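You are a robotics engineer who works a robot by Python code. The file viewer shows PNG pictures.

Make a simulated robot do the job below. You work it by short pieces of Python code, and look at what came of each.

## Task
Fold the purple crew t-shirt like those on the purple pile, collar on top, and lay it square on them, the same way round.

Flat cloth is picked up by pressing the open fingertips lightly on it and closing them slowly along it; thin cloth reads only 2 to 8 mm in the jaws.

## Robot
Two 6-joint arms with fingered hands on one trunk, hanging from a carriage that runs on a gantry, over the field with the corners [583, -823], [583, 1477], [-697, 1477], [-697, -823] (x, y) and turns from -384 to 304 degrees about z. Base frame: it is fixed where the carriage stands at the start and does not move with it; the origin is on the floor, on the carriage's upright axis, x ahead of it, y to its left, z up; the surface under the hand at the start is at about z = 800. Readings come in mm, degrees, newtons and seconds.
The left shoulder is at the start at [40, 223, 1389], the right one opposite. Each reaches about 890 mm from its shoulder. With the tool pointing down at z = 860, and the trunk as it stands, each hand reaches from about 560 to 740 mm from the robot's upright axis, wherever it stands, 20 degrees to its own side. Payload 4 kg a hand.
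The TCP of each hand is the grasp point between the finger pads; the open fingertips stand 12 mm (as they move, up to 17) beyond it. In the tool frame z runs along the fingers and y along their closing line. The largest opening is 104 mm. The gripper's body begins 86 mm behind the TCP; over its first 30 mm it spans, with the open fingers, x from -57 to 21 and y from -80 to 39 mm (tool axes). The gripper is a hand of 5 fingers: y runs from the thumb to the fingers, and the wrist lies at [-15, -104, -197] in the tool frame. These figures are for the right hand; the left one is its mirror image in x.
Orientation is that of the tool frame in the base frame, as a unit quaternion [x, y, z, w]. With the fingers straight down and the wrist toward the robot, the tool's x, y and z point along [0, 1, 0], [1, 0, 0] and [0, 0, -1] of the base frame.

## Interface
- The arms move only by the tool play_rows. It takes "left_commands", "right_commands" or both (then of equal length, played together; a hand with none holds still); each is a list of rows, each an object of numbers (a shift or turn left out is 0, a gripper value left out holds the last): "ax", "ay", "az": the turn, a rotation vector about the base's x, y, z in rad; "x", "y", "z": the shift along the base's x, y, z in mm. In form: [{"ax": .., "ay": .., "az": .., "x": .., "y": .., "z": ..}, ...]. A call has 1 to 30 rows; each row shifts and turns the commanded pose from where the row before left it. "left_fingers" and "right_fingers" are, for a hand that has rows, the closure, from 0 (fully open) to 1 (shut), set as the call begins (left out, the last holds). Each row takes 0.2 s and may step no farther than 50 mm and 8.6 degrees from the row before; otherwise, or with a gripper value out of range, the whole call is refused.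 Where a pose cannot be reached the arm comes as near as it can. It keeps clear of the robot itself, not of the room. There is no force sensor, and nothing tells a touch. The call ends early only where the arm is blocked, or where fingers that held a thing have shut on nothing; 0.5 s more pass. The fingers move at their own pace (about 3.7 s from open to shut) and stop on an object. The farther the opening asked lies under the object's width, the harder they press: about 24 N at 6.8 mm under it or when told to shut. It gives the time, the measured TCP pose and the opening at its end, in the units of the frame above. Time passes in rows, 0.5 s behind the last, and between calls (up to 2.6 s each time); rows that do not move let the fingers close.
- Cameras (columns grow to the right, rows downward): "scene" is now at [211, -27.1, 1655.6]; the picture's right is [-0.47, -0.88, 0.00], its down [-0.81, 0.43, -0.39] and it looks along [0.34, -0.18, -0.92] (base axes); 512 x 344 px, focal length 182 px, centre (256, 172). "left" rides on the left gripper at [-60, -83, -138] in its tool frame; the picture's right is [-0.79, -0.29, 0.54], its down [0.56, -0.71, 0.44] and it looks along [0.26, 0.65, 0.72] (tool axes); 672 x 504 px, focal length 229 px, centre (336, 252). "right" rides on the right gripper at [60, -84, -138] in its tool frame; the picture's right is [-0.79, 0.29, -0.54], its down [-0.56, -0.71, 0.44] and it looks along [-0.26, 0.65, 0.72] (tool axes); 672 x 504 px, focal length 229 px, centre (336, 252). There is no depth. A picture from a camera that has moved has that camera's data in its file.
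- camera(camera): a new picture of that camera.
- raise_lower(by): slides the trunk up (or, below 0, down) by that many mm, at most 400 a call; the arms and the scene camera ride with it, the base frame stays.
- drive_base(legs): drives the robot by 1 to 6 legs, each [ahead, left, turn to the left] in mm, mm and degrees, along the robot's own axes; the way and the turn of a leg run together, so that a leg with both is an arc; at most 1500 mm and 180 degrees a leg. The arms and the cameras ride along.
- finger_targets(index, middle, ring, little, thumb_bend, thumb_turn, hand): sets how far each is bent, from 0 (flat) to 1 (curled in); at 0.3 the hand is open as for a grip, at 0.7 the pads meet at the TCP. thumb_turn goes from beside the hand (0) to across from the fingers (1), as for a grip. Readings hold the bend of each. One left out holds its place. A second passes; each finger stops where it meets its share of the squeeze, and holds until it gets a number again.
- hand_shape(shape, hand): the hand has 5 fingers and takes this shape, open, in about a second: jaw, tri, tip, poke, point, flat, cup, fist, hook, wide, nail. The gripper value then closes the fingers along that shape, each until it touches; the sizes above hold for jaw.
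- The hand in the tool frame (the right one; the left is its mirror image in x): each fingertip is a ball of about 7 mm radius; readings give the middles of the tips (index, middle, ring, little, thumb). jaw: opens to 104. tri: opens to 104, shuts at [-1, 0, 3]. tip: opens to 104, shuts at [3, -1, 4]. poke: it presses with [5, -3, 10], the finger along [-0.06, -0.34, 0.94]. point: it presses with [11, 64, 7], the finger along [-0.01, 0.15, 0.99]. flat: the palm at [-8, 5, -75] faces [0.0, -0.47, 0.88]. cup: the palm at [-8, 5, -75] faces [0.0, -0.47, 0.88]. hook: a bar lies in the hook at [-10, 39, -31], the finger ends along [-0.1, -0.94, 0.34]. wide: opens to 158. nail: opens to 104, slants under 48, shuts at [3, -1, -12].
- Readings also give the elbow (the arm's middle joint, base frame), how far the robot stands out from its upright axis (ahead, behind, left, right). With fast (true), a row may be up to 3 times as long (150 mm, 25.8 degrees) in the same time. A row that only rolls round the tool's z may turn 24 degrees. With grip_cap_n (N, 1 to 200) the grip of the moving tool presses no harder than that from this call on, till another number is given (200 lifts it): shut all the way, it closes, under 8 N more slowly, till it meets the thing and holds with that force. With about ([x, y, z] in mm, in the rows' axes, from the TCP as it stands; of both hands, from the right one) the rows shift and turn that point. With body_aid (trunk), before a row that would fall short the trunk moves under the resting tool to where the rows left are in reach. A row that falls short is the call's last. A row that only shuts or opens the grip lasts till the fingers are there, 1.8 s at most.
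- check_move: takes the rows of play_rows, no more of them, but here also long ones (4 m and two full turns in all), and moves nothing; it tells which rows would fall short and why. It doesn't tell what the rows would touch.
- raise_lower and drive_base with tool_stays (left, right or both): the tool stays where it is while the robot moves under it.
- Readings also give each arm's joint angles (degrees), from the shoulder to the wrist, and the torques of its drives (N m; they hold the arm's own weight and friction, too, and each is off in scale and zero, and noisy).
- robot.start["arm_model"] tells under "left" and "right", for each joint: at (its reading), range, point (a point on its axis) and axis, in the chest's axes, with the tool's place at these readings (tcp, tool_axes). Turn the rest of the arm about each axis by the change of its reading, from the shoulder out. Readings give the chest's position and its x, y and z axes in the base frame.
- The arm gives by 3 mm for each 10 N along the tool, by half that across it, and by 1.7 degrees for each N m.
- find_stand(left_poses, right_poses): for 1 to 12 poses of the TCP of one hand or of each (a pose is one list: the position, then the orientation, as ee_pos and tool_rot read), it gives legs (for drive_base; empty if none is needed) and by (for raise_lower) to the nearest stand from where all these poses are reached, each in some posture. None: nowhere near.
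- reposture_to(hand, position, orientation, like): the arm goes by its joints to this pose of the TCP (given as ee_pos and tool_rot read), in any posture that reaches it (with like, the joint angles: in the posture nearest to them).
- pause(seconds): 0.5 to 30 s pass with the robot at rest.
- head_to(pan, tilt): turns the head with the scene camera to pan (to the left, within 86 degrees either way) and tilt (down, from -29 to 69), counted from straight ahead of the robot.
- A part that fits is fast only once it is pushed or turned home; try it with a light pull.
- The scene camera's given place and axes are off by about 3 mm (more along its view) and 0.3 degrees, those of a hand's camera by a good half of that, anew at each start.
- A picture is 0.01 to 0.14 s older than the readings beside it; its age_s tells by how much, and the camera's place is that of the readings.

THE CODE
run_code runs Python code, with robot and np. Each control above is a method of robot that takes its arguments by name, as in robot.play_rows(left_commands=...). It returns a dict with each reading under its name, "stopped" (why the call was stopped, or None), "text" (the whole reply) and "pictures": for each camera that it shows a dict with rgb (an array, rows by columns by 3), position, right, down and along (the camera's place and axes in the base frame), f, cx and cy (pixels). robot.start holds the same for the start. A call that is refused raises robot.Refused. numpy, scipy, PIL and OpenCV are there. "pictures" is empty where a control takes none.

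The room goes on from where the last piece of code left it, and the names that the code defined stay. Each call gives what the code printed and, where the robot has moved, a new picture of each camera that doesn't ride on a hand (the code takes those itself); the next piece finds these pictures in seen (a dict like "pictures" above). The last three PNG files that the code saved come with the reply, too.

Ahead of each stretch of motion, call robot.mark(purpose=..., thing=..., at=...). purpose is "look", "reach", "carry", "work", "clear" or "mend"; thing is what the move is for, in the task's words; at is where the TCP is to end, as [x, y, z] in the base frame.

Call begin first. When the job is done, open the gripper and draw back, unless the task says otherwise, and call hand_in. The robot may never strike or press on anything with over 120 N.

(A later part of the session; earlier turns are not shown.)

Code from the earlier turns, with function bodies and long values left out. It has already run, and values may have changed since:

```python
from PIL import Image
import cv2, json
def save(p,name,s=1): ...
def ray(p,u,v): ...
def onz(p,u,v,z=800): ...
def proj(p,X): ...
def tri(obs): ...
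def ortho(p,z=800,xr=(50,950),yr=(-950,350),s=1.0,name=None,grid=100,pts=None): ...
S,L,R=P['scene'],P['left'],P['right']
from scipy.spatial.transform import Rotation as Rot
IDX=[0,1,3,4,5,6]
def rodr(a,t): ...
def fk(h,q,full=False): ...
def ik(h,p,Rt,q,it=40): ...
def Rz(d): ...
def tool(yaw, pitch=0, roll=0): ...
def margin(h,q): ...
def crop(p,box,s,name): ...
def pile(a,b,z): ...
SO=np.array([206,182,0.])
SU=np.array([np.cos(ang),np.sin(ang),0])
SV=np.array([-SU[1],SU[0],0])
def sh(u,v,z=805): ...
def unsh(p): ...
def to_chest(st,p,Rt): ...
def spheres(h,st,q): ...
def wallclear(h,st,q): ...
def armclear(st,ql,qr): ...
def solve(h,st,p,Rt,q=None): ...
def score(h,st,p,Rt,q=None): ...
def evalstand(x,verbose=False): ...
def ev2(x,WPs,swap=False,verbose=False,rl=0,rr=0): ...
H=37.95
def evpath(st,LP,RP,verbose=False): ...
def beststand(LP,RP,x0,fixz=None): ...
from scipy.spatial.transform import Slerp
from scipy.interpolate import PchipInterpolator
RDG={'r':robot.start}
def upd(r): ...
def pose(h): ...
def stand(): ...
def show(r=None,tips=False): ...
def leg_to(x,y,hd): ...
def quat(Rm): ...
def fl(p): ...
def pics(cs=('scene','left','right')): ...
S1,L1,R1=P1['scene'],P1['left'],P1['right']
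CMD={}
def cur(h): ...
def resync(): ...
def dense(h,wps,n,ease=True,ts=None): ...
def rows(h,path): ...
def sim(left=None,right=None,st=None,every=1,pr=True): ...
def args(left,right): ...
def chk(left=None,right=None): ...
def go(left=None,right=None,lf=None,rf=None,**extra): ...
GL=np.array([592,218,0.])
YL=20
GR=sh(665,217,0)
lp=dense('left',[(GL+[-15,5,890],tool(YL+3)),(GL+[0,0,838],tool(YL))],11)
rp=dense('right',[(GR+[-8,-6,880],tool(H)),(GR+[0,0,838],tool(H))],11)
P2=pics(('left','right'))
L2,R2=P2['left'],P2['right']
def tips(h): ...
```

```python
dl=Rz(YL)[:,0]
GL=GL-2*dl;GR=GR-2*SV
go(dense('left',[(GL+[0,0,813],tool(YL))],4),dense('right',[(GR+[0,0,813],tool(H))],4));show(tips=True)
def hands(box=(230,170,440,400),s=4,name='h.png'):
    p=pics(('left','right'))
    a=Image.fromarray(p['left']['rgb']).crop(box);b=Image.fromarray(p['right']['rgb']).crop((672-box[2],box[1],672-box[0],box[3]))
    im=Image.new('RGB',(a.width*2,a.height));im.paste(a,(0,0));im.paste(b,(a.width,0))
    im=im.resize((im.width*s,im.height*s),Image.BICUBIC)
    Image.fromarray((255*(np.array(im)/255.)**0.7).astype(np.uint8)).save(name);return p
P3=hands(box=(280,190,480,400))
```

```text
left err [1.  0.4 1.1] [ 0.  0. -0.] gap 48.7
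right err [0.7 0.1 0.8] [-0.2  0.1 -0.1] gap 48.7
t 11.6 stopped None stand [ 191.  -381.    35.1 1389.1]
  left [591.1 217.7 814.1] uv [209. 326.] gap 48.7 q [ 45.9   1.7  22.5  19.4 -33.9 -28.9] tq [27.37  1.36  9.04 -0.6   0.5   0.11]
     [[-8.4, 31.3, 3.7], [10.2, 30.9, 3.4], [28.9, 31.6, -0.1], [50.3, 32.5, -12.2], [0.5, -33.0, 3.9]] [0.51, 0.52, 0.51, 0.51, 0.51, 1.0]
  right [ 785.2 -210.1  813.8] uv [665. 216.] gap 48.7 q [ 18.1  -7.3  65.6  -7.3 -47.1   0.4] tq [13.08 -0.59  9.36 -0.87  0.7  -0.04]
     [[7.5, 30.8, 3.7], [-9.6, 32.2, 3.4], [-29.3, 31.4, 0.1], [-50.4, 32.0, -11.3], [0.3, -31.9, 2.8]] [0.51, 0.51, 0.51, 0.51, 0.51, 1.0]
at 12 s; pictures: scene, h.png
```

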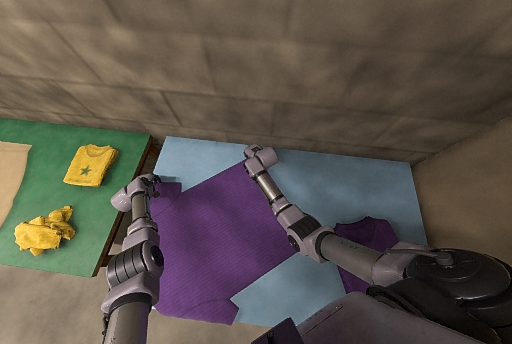

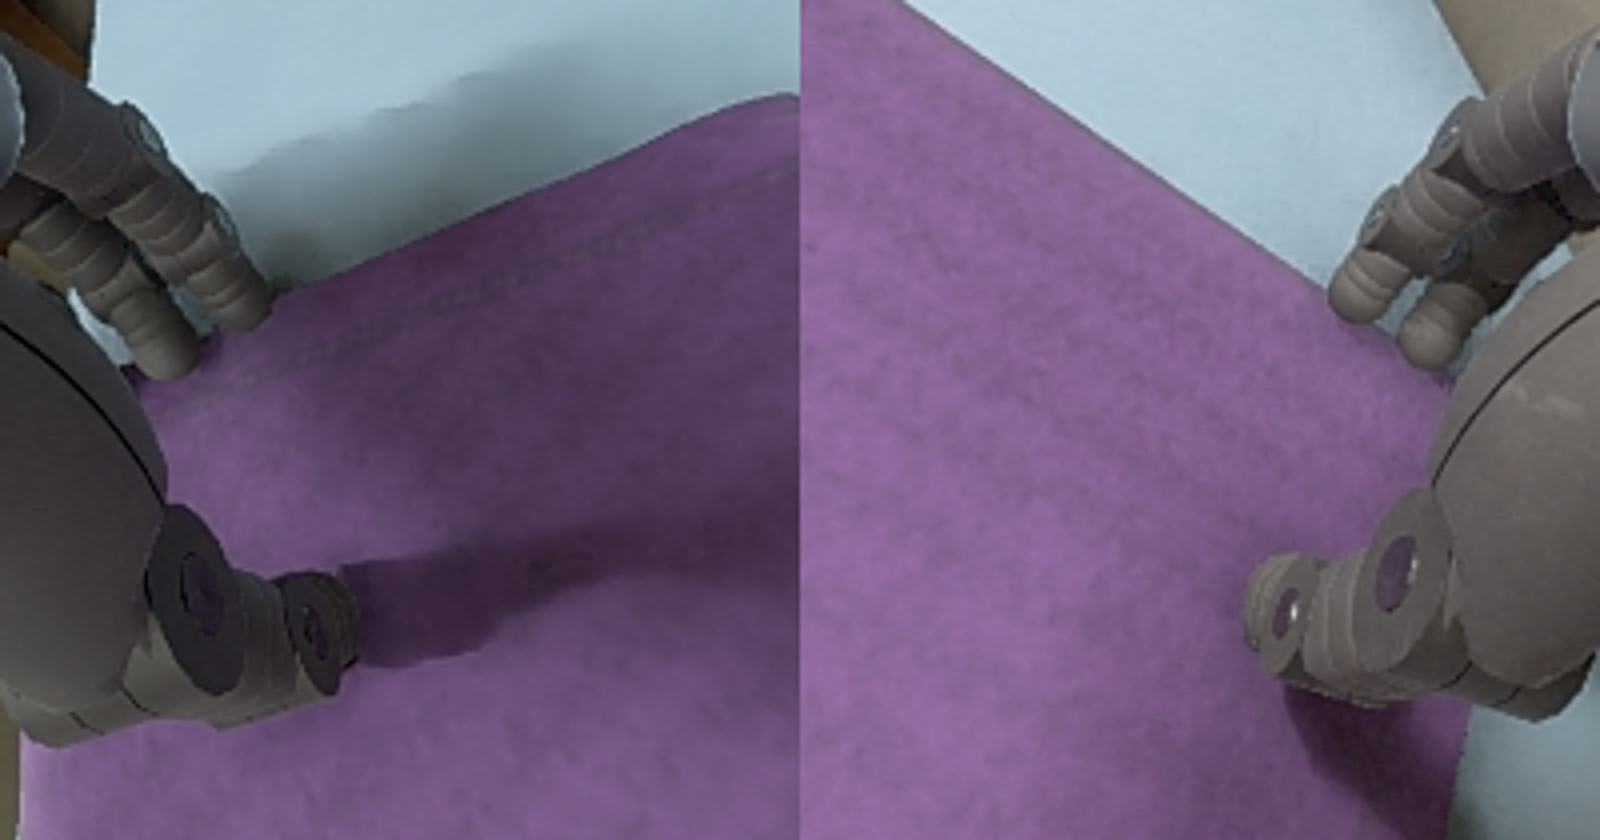

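```python
def pinch_path(h,shift,dz,n=10,nz=2,nm=9):
    p0,R0=cur(h);return [(p0+shift*min(1,(i+1)/nm)+np.array([0,0,dz*min(1,(i+1)/nz)]),R0) for i in range(n)]
robot.mark(purpose='reach',thing='purple t-shirt, pinch far sleeve and far hem corner',at=fl(GR-20*SV+[0,0,811]))
go(pinch_path('left',-20*dl,-1.5),pinch_path('right',-20*SV,-2),lf=1,rf=1);show(tips=True)
P4=hands(box=(280,190,480,400))
```

```text
left err [2.5 0.7 3.1] [ 0.3 -0.  -0. ] gap 0.0
right err [1.  0.5 3. ] [-0.1  0.1 -0.1] gap 0.0
t 14.0 stopped None stand [ 191.3 -380.8   35.1 1389.1]
  left [573.8 211.2 814.6] uv [203. 308.] gap 0.0 q [ 36.6   2.1  39.4  17.  -41.2 -25.3] tq [ 2.151e+01  1.550e+00  6.890e+00 -4.700e-01 -1.000e-02  1.000e-02]
     [[-6.5, 3.1, 4.2], [10.1, 2.7, 4.2], [26.2, 0.1, 1.0], [42.9, 0.5, -11.8], [-0.4, -11.7, 4.0]] [0.69, 0.71, 0.71, 0.72, 0.7, 1.0]
  right [ 769.7 -222.   814. ] uv [665. 196.] gap 0.0 q [ 14.2  -7.6  71.   -7.3 -48.6  -0.4] tq [ 9.91 -0.39  7.31 -0.71  0.5  -0.11]
     [[5.9, 2.9, 4.2], [-10.0, 3.0, 4.9], [-26.4, -0.1, 1.3], [-42.8, 1.1, -11.7], [0.0, -12.3, 3.0]] [0.7, 0.71, 0.71, 0.72, 0.7, 1.0]
at 14 s; pictures: scene, h.png
```

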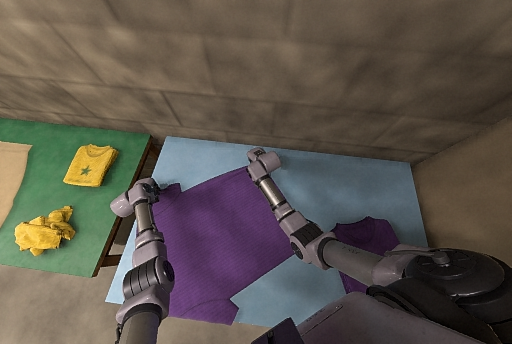

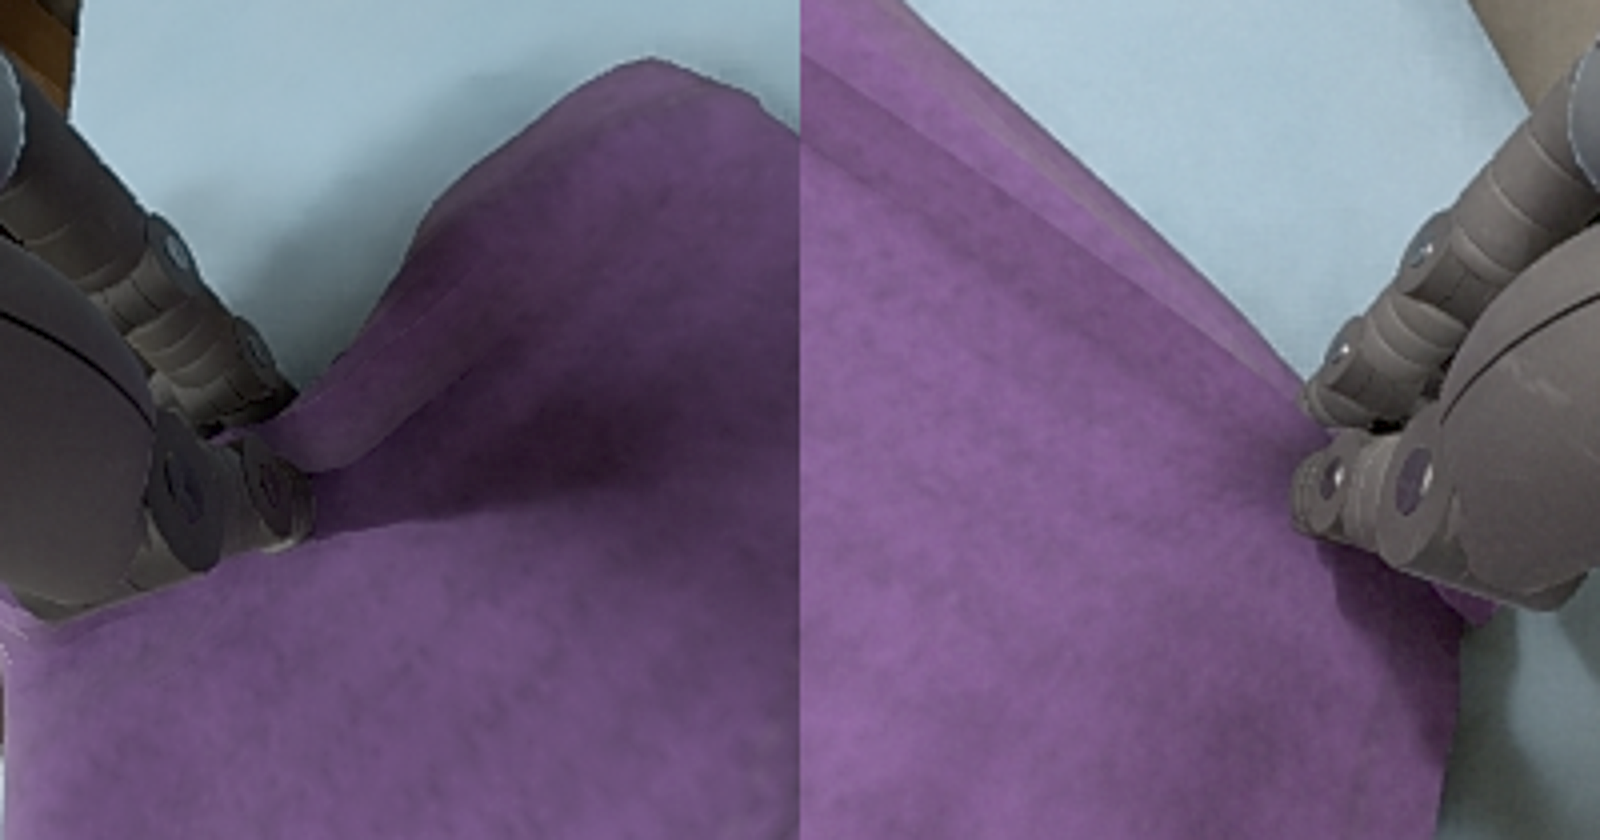

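```python
robot.mark(purpose='work',thing='purple t-shirt, fold far side in',at=fl(sh(665,65,830)))
lp=dense('left',[(sh(203,296,850),tool(YL+2,1)),(sh(203,262,905),tool(YL+6,3)),(sh(203,205,950),tool(YL+11,5))],9)
rp=dense('right',[(sh(665,193,832),tool(H,2)),(sh(665,180,852),tool(H,6)),(sh(665,160,868),tool(H,10))],9)
print(sim(lp,rp,pr=False))
go(lp,rp);show()
P5=pics();save(P5['left'],'l.png',2);save(P5['right'],'r.png',2);crop(P5['scene'],(90,110,330,330),5,'s.png')
```

```text
13.49001271688788
left err [-0.5 -0.5 -0.1] [0.1 0.1 0.2] gap 0.0
right err [-0.  -0.8  1.1] [-0.2  0.1 -0.1] gap 0.0
t 16.6 stopped None stand [ 190.9 -381.1   35.1 1389.1]
  left [492.  147.5 949.9] uv [203. 204.] gap 0.0 q [ 10.3  -0.7 101.1   2.1 -69.6  -4.1] tq [18.65  0.36 10.79 -0.73  0.88  0.08]
  right [ 741.1 -244.8  869.1] uv [666. 159.] gap 0.0 q [  2.1  -9.5  93.1  -6.4 -48.5  -4.4] tq [ 9.34 -0.46  9.15 -0.9   0.83 -0.03]
at 17 s; pictures: scene, l.png, r.png, s.png
```

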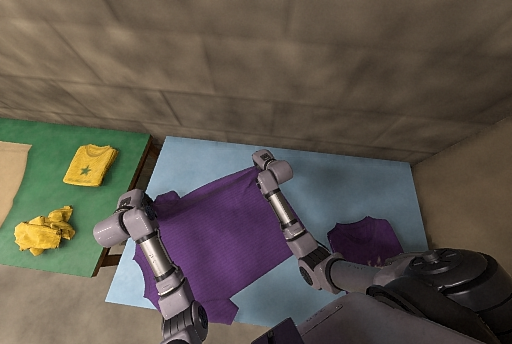

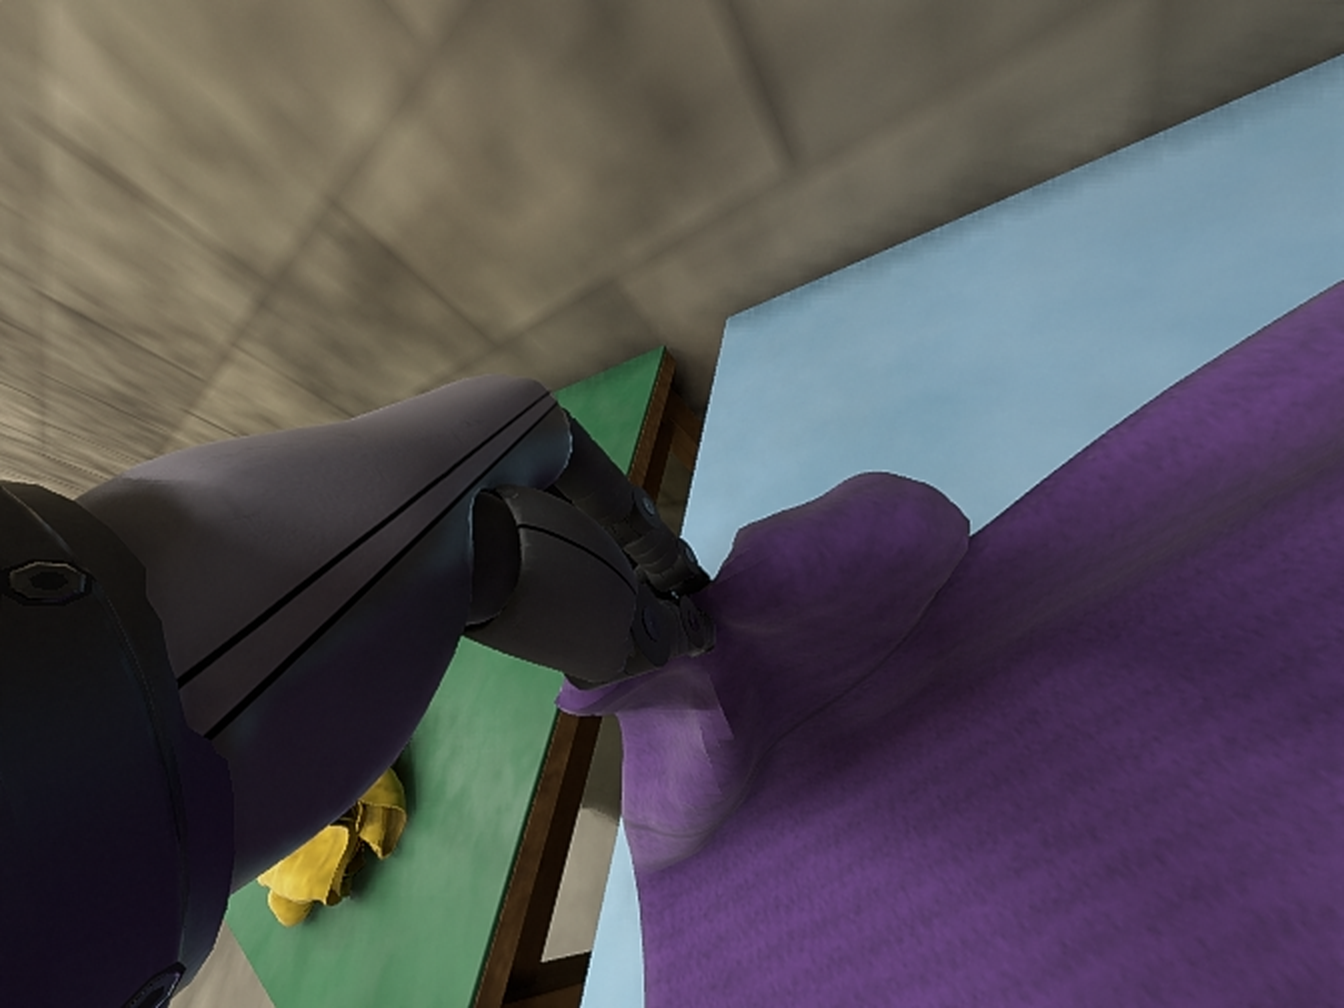

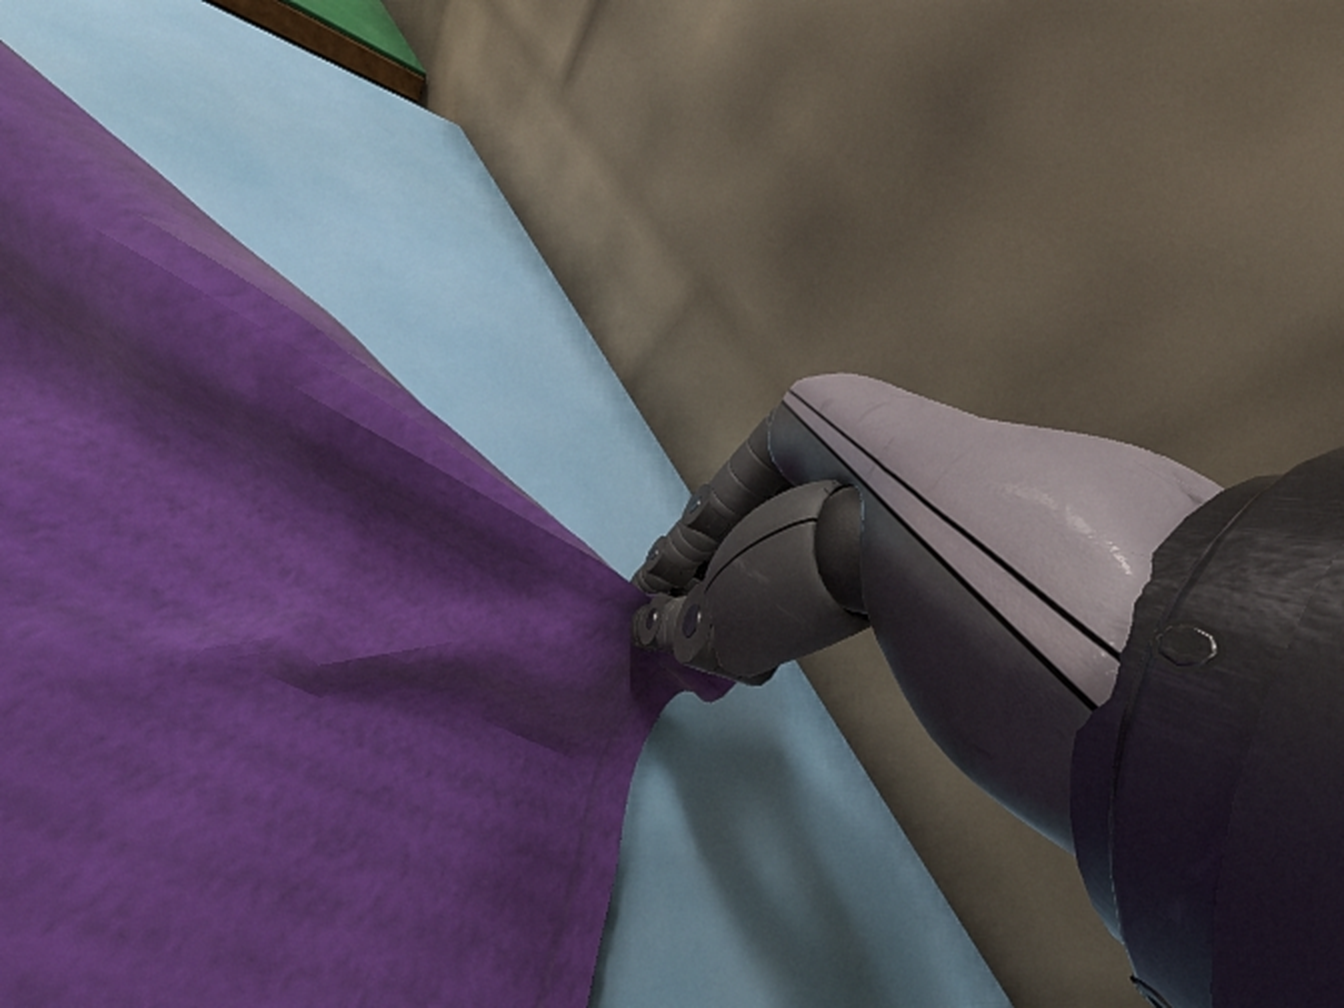

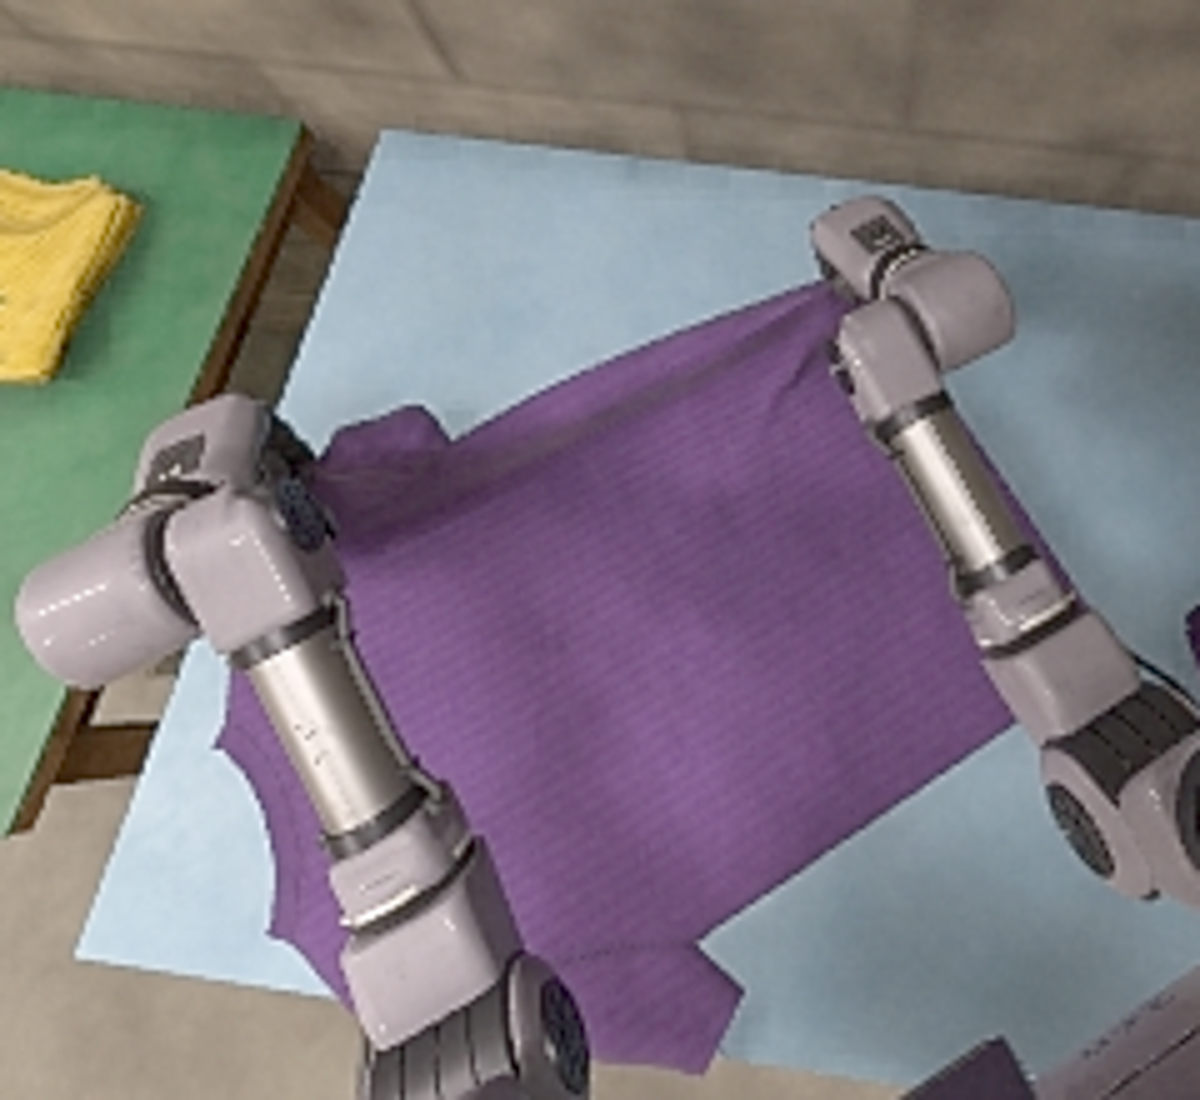

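```python
lp=dense('left',[(sh(203,135,962),tool(H,7)),(sh(203,50,935),tool(H+6,10)),(sh(203,-20,860),tool(H+10,13))],12)
rp=dense('right',[(sh(666,135,872),tool(H,14)),(sh(667,100,862),tool(H,20)),(sh(668,68,840),tool(H,25))],12)
print(sim(lp,rp,pr=False))
go(lp,rp);show()
def look(tag=None,z=806,xr=(50,950),yr=(-700,350)):
    p=pics();save(p['left'],'l.png',2);save(p['right'],'r.png',2)
    im=ortho(p['scene'],z=z,xr=xr,yr=yr,s=1.2,grid=100)
    for v in (135,-135):
        a,b=sh(0,v),sh(710,v)
        cv2.line(im,(int((yr[1]-a[1])*1.2),int((xr[1]-a[0])*1.2)),(int((yr[1]-b[1])*1.2),int((xr[1]-b[0])*1.2)),(0,255,0),1)
    Image.fromarray((255*(im/255.)**0.75).astype(np.uint8)).save('s.png');return p
P6=look()
```

```text
9.538778052805243
left err [60.5 46.3 78.3] [-2.6  2.2 -4.3] gap 0.0
right err [25.5 20.5 22.7] [-3.3  4.2 -0.1] gap 0.0
t 19.1 stopped None stand [ 191.  -381.2   35.1 1389.1]
  left [375.6  55.9 938.3] uv [204.  56.] gap 0.0 q [-17.2 -11.3 123.6 -12.8 -59.3   2.4] tq [ 7.04 -2.06 10.58 -0.83  0.98  0.04]
  right [ 695.9 -282.4  862.7] uv [667. 101.] gap 0.0 q [-11.9  -9.8 102.1  -2.4 -33.8  -8.7] tq [ 5.08 -1.49  9.24 -0.85  1.   -0.05]
at 20 s; pictures: scene, l.png, r.png, s.png
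```

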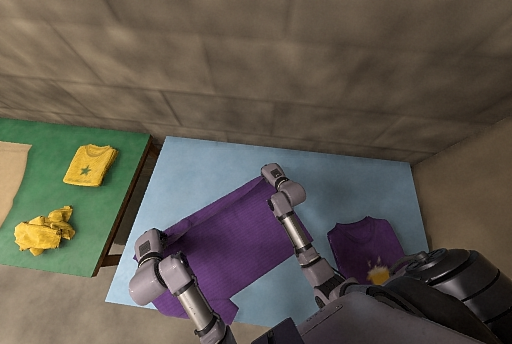

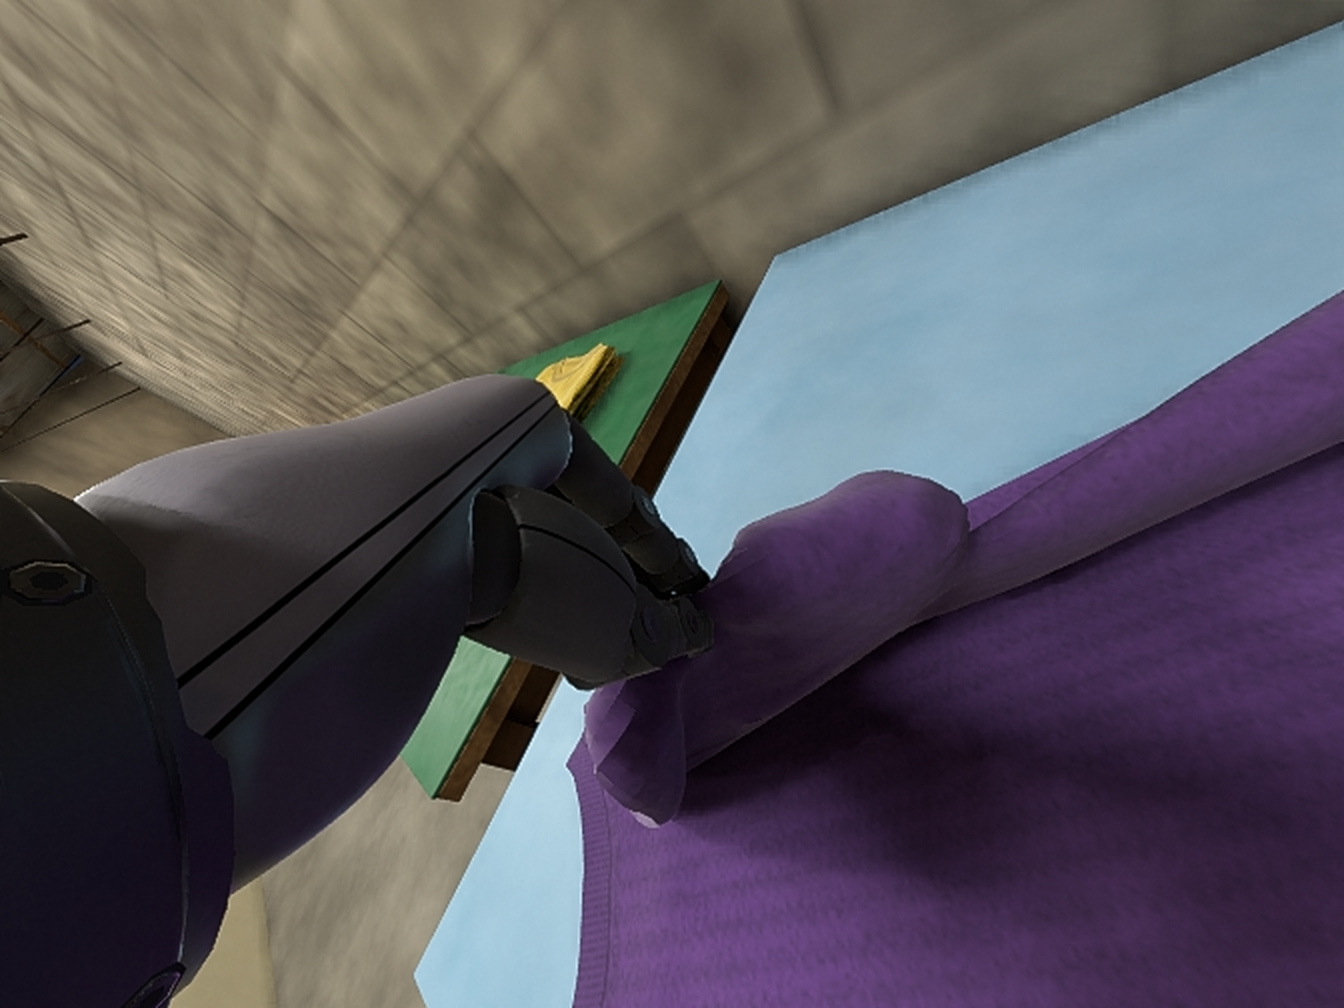

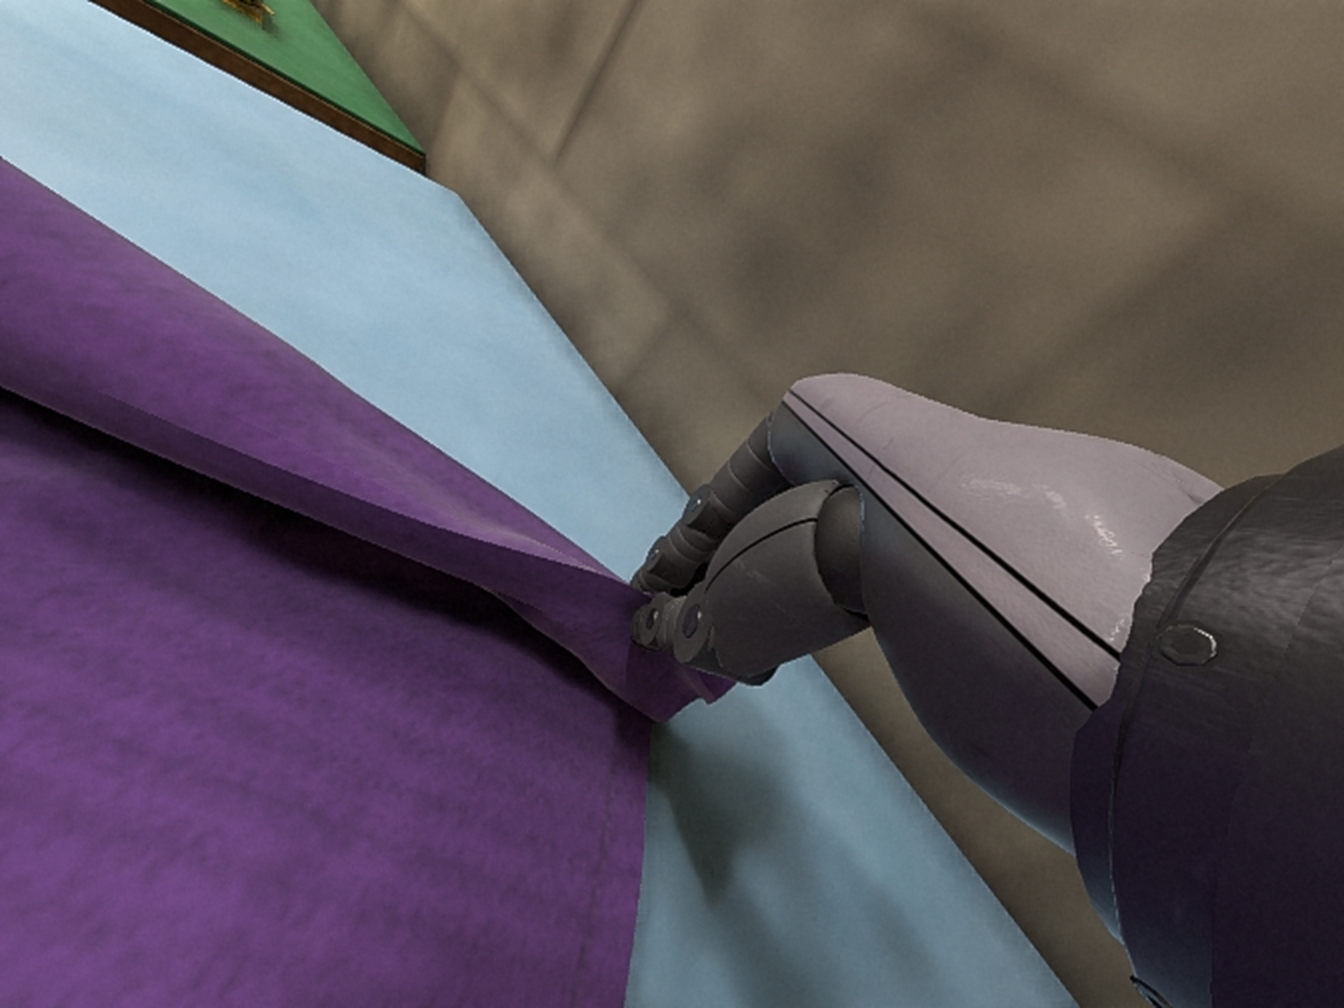

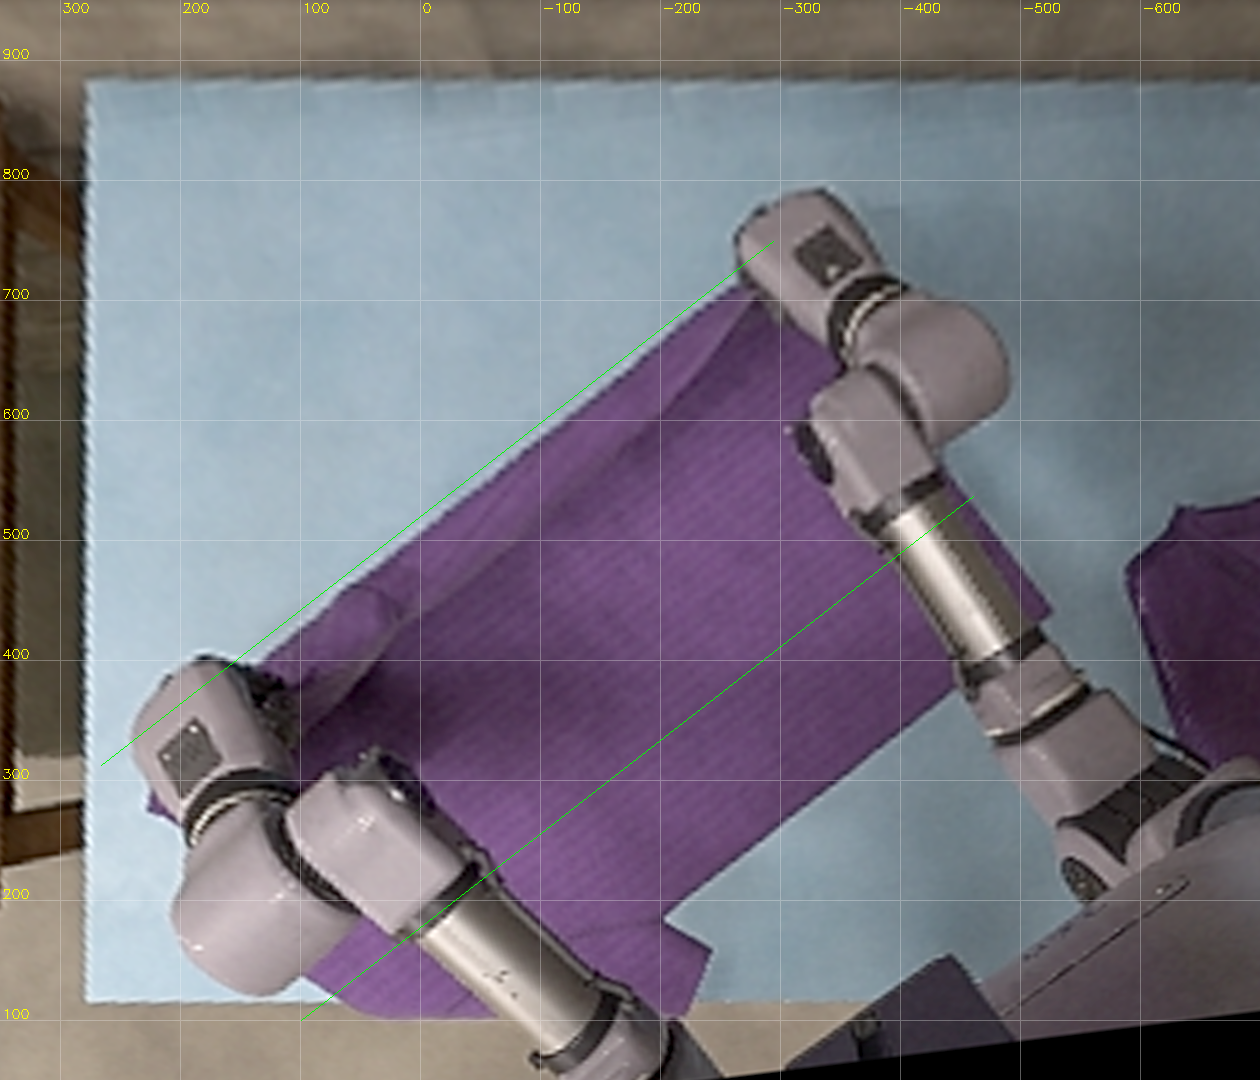

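```python
print(RDG['r']['text']);print(RDG['r'].keys())
resync()
```

```text
clock: 19.1
left_ee_pos: [375.6, 55.9, 938.3]
left_tool_rot: [0.392, 0.916, 0.076, 0.035]
left_finger_gap: 0.0
left_shape: jaw
left_bend: [0.68, 0.71, 0.72, 0.72, 0.7, 1.0]
left_fingertips: [[-6.5, 4.2, 4.9], [10.1, 2.7, 4.2], [26.2, 0.1, 1.0], [42.9, 0.5, -11.8], [1.6, -10.6, 4.1]]
left_joint angles: [-17.2, -11.3, 0.0, 123.6, -12.8, -59.3, 2.4]
left_joint torques: [7.04, -2.06, -0.05, 10.58, -0.83, 0.98, 0.04]
left_elbow: [76.0, -271.0, 1058.0]
left hand out of reach, approached as far as the arm can: row 7 (row 7: the arm would meet the robot's body; short by 5.0 mm and 0.0 degrees)
right_ee_pos: [695.9, -282.4, 862.7]
right_tool_rot: [0.433, 0.885, 0.153, 0.075]
right_finger_gap: 0.0
right_shape: jaw
right_bend: [0.7, 0.71, 0.71, 0.72, 0.69, 1.0]
right_fingertips: [[6.0, 1.9, 4.6], [-10.2, 2.3, 5.5], [-26.4, -0.1, 1.3], [-42.8, 1.1, -11.7], [-1.2, -10.2, 3.0]]
right_joint angles: [-11.9, -9.8, 0.0, 102.1, -2.4, -33.8, -8.7]
right_joint torques: [5.08, -1.49, -0.24, 9.24, -0.85, 1.0, -0.05]
right_elbow: [285.0, -516.0, 1051.0]
left joints allow a turn about the tool's z of: [120.0, 0.0]
right joints allow a turn about the tool's z of: [0.0, -170.0]
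trunk travel left (down, up): [-642.0, 158.0]
robot x, y, heading: [188.4, -381.2, 35.0]
stands out: [500.0, 90.0, 310.0, 290.0]
chest position: [191.0, -381.2, 1389.1]
chest axes: [[0.8178, 0.5755, 0.0], [-0.5755, 0.8178, 0.0], [0.0, 0.0, 1.0]]
head pan, tilt: [-28.0, 67.3]
dict_keys(['stopped', 'text', 'clock', 'left_ee_pos', 'left_tool_rot', 'left_finger_gap', 'left_shape', 'left_bend', 'left_fingertips', 'left_joint angles', 'left_joint torques', 'left_elbow', 'left hand out of reach, approached as far as the arm can', 'right_ee_pos', 'right_tool_rot', 'right_finger_gap', 'right_shape', 'right_bend', 'right_fingertips', 'right_joint angles', 'right_joint torques', 'right_elbow', "left joints allow a turn about the tool's z of", "right joints allow a turn about the tool's z of", 'trunk travel left (down, up)', 'robot x, y, heading', 'stands out', 'chest position', 'chest axes', 'head pan, tilt', 'pictures'])
at 20 s; pictures: none, as the robot has not moved
```

```python
L6,R6,S6=P6['left'],P6['right'],P6['scene']
print('fold seen by left',[unsh(onz(L6,u/2,v/2,812)).round(0) for u,v in [(970,500),(1050,462),(1130,425)]])
def plane_v(p,u,v,uu):
    d=ray(p,u,v);t=(uu-(p['position']-SO)@SU)/(d@SU);X=p['position']+t*d;return unsh(X)[1].round(0),X[2].round(0)
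def edge3d(pa,la,pb,lb):
    out=[]
    la=np.array(la,float);lb=np.array(lb,float)
    for (u,v) in la:
        d=ray(pa,u,v);ts=np.linspace(50,900,1700);X=pa['position']+ts[:,None]*d;uv=proj(pb,X)
        best=np.full(len(ts),1e9)
        for a,b in zip(lb[:-1],lb[1:]):
            e=b-a;s=np.clip(((uv-a)@e)/(e@e),0,1);best=np.minimum(best,np.linalg.norm(uv-a-s[:,None]*e,axis=1))
        best[X[:,2]<790]=1e9
        i=best.argmin();out.append((*unsh(X[i]).round(0),X[i,2].round(0),best[i].round(1)))
    return np.array(out)
print(edge3d(L6,np.array([(1150,412),(1250,350),(1340,293)])/2,R6,np.array([(0,157),(200,290),(400,423),(630,580)])/2))
print(edge3d(L6,np.array([(950,610),(1100,550),(1340,452)])/2,R6,np.array([(0,387),(200,475),(400,555),(500,600),(660,720)])/2))
print(unsh(L6['position']),L6['position'][2],unsh(R6['position']),R6['position'][2])
for uu in (400,500,600):
    pass
print('hem',[unsh(onz(R6,u/2,v/2,806)).round(0) for u,v in [(650,725),(625,1005)]])
print('collar',unsh(onz(L6,567/2,764/2,806)).round(0))
```

```text
fold seen by left [array([325., 126.]), array([366., 125.]), array([402., 124.])]
[[412.  126.  813.   44.6]
 [437.  112.  842.   25.1]
 [453.  103.  861.    7.9]]
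[[ 276.   -22.  1015.   620.3]
 [ 358.    82.   790.   313.5]
 [ 450.    82.   790.    53. ]]
[273.9461925  -42.57151175] 1060.7 [607.28735781 -24.43184491] 965.1
hem [array([704.,  93.]), array([709.,  11.])]
collar [14. 79.]
at 20 s; pictures: none, as the robot has not moved
```

```python
r=upd(robot.drive_base(legs=[[-140,-10,0]],tool_stays='both'));resync();show()
lp=dense('left',[(sh(203,15,900),tool(H+6,18)),(sh(203,-22,842),tool(H+8,28))],8)
rp=dense('right',[(sh(667,88,850),tool(H,26)),(sh(668,76,832),tool(H,32))],8)
sim(lp,rp,every=3);chk(lp,rp)
```

```text
t 23.6 stopped None stand [  81.2 -470.    35.1 1389.1]
  left [375.3  55.9 938.2] uv [204.  56.] gap 0.0 q [  5.8  -5.3 100.5 -11.6 -60.    8.3] tq [ 1.685e+01  1.000e-02  1.089e+01 -8.000e-01  9.700e-01  1.300e-01]
  right [ 694.9 -282.3  863. ] uv [667. 100.] gap 0.0 q [ 11.4  -8.1  75.3  -6.9 -30.   -1.4] tq [11.24 -1.06  9.67 -0.85  0.95 -0.08]
0  l m 17.5 dq  3 w 487 [  4.  -6. 101. -12. -57.   8.] r m 15.0 dq  2 w 145 [ 11.  -8.  75.  -7. -28.  -2.] arms 201
3  l m 16.4 dq  8 w 523 [ -7.  -7. 101. -17. -39.  12.] r m 15.3 dq  4 w 155 [  7.  -8.  74.  -6. -19.  -2.] arms 205
6  l m 18.0 dq 16 w 552 [-14.  -5.  89. -44. -15.  42.] r m 15.8 dq  3 w 165 [ 5. -7. 71. -5. -9. -3.] arms 224
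7  l m 20.8 dq 23 w 557 [-15.  -2.  85. -63. -11.  65.] r m 15.9 dq  2 w 166 [ 5. -7. 71. -4. -7. -3.] arms 241
every row is in reach
left fingertips at the last pose, as now bent (base frame): [[322.0, 8.0, 839.0], [309.0, 19.0, 840.0], [295.0, 27.0, 841.0], [279.0, 35.0, 853.0], [308.0, 4.0, 834.0]]
right fingertips at the last pose, as now bent (base frame): [[676.0, -291.0, 830.0], [686.0, -303.0, 829.0], [693.0, -318.0, 831.0], [699.0, -335.0, 843.0], [672.0, -304.0, 824.0]]
at 24 s; pictures: scene
```

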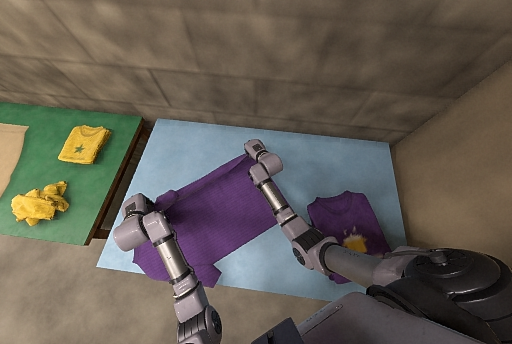

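```python
lp=dense('left',[(sh(203,15,900),tool(H+4,16)),(sh(203,-22,842),tool(H+3,22))],8)
rp=dense('right',[(sh(667,88,850),tool(H,24)),(sh(668,76,832),tool(H,28))],8)
sim(lp,rp,every=7)
go(lp,rp);show()
P7=look()
```

```text
0  l m 17.6 dq  2 w 486 [  4.  -5. 101. -12. -58.   8.] r m 15.0 dq  1 w 144 [ 11.  -8.  75.  -7. -29.  -2.] arms 202
7  l m 18.2 dq  3 w 551 [-13.  -5.  95. -17. -23.  14.] r m 15.7 dq  1 w 164 [  6.  -7.  72.  -5. -13.  -2.] arms 224
left err [ 0.1 -0.8 -0.3] [-0.1 -0.1 -0.1] gap 0.0
right err [-0.2  0.  -0.4] [0.1 0.1 0. ] gap 0.0
t 26.2 stopped None stand [  81.1 -470.    35.1 1389.1]
  left [313.6   7.6 841.7] uv [204. -22.] gap 0.0 q [-13.2  -4.8  94.8 -16.  -23.2  13.3] tq [ 8.6  -0.88 11.18 -0.79  1.08  0.05]
  right [ 676.5 -298.   831.6] uv [668.  76.] gap 0.0 q [  5.8  -7.3  72.1  -4.9 -13.1  -2.5] tq [ 9.78 -0.22  9.39 -0.88  1.01 -0.04]
at 27 s; pictures: scene, l.png, r.png, s.png
```

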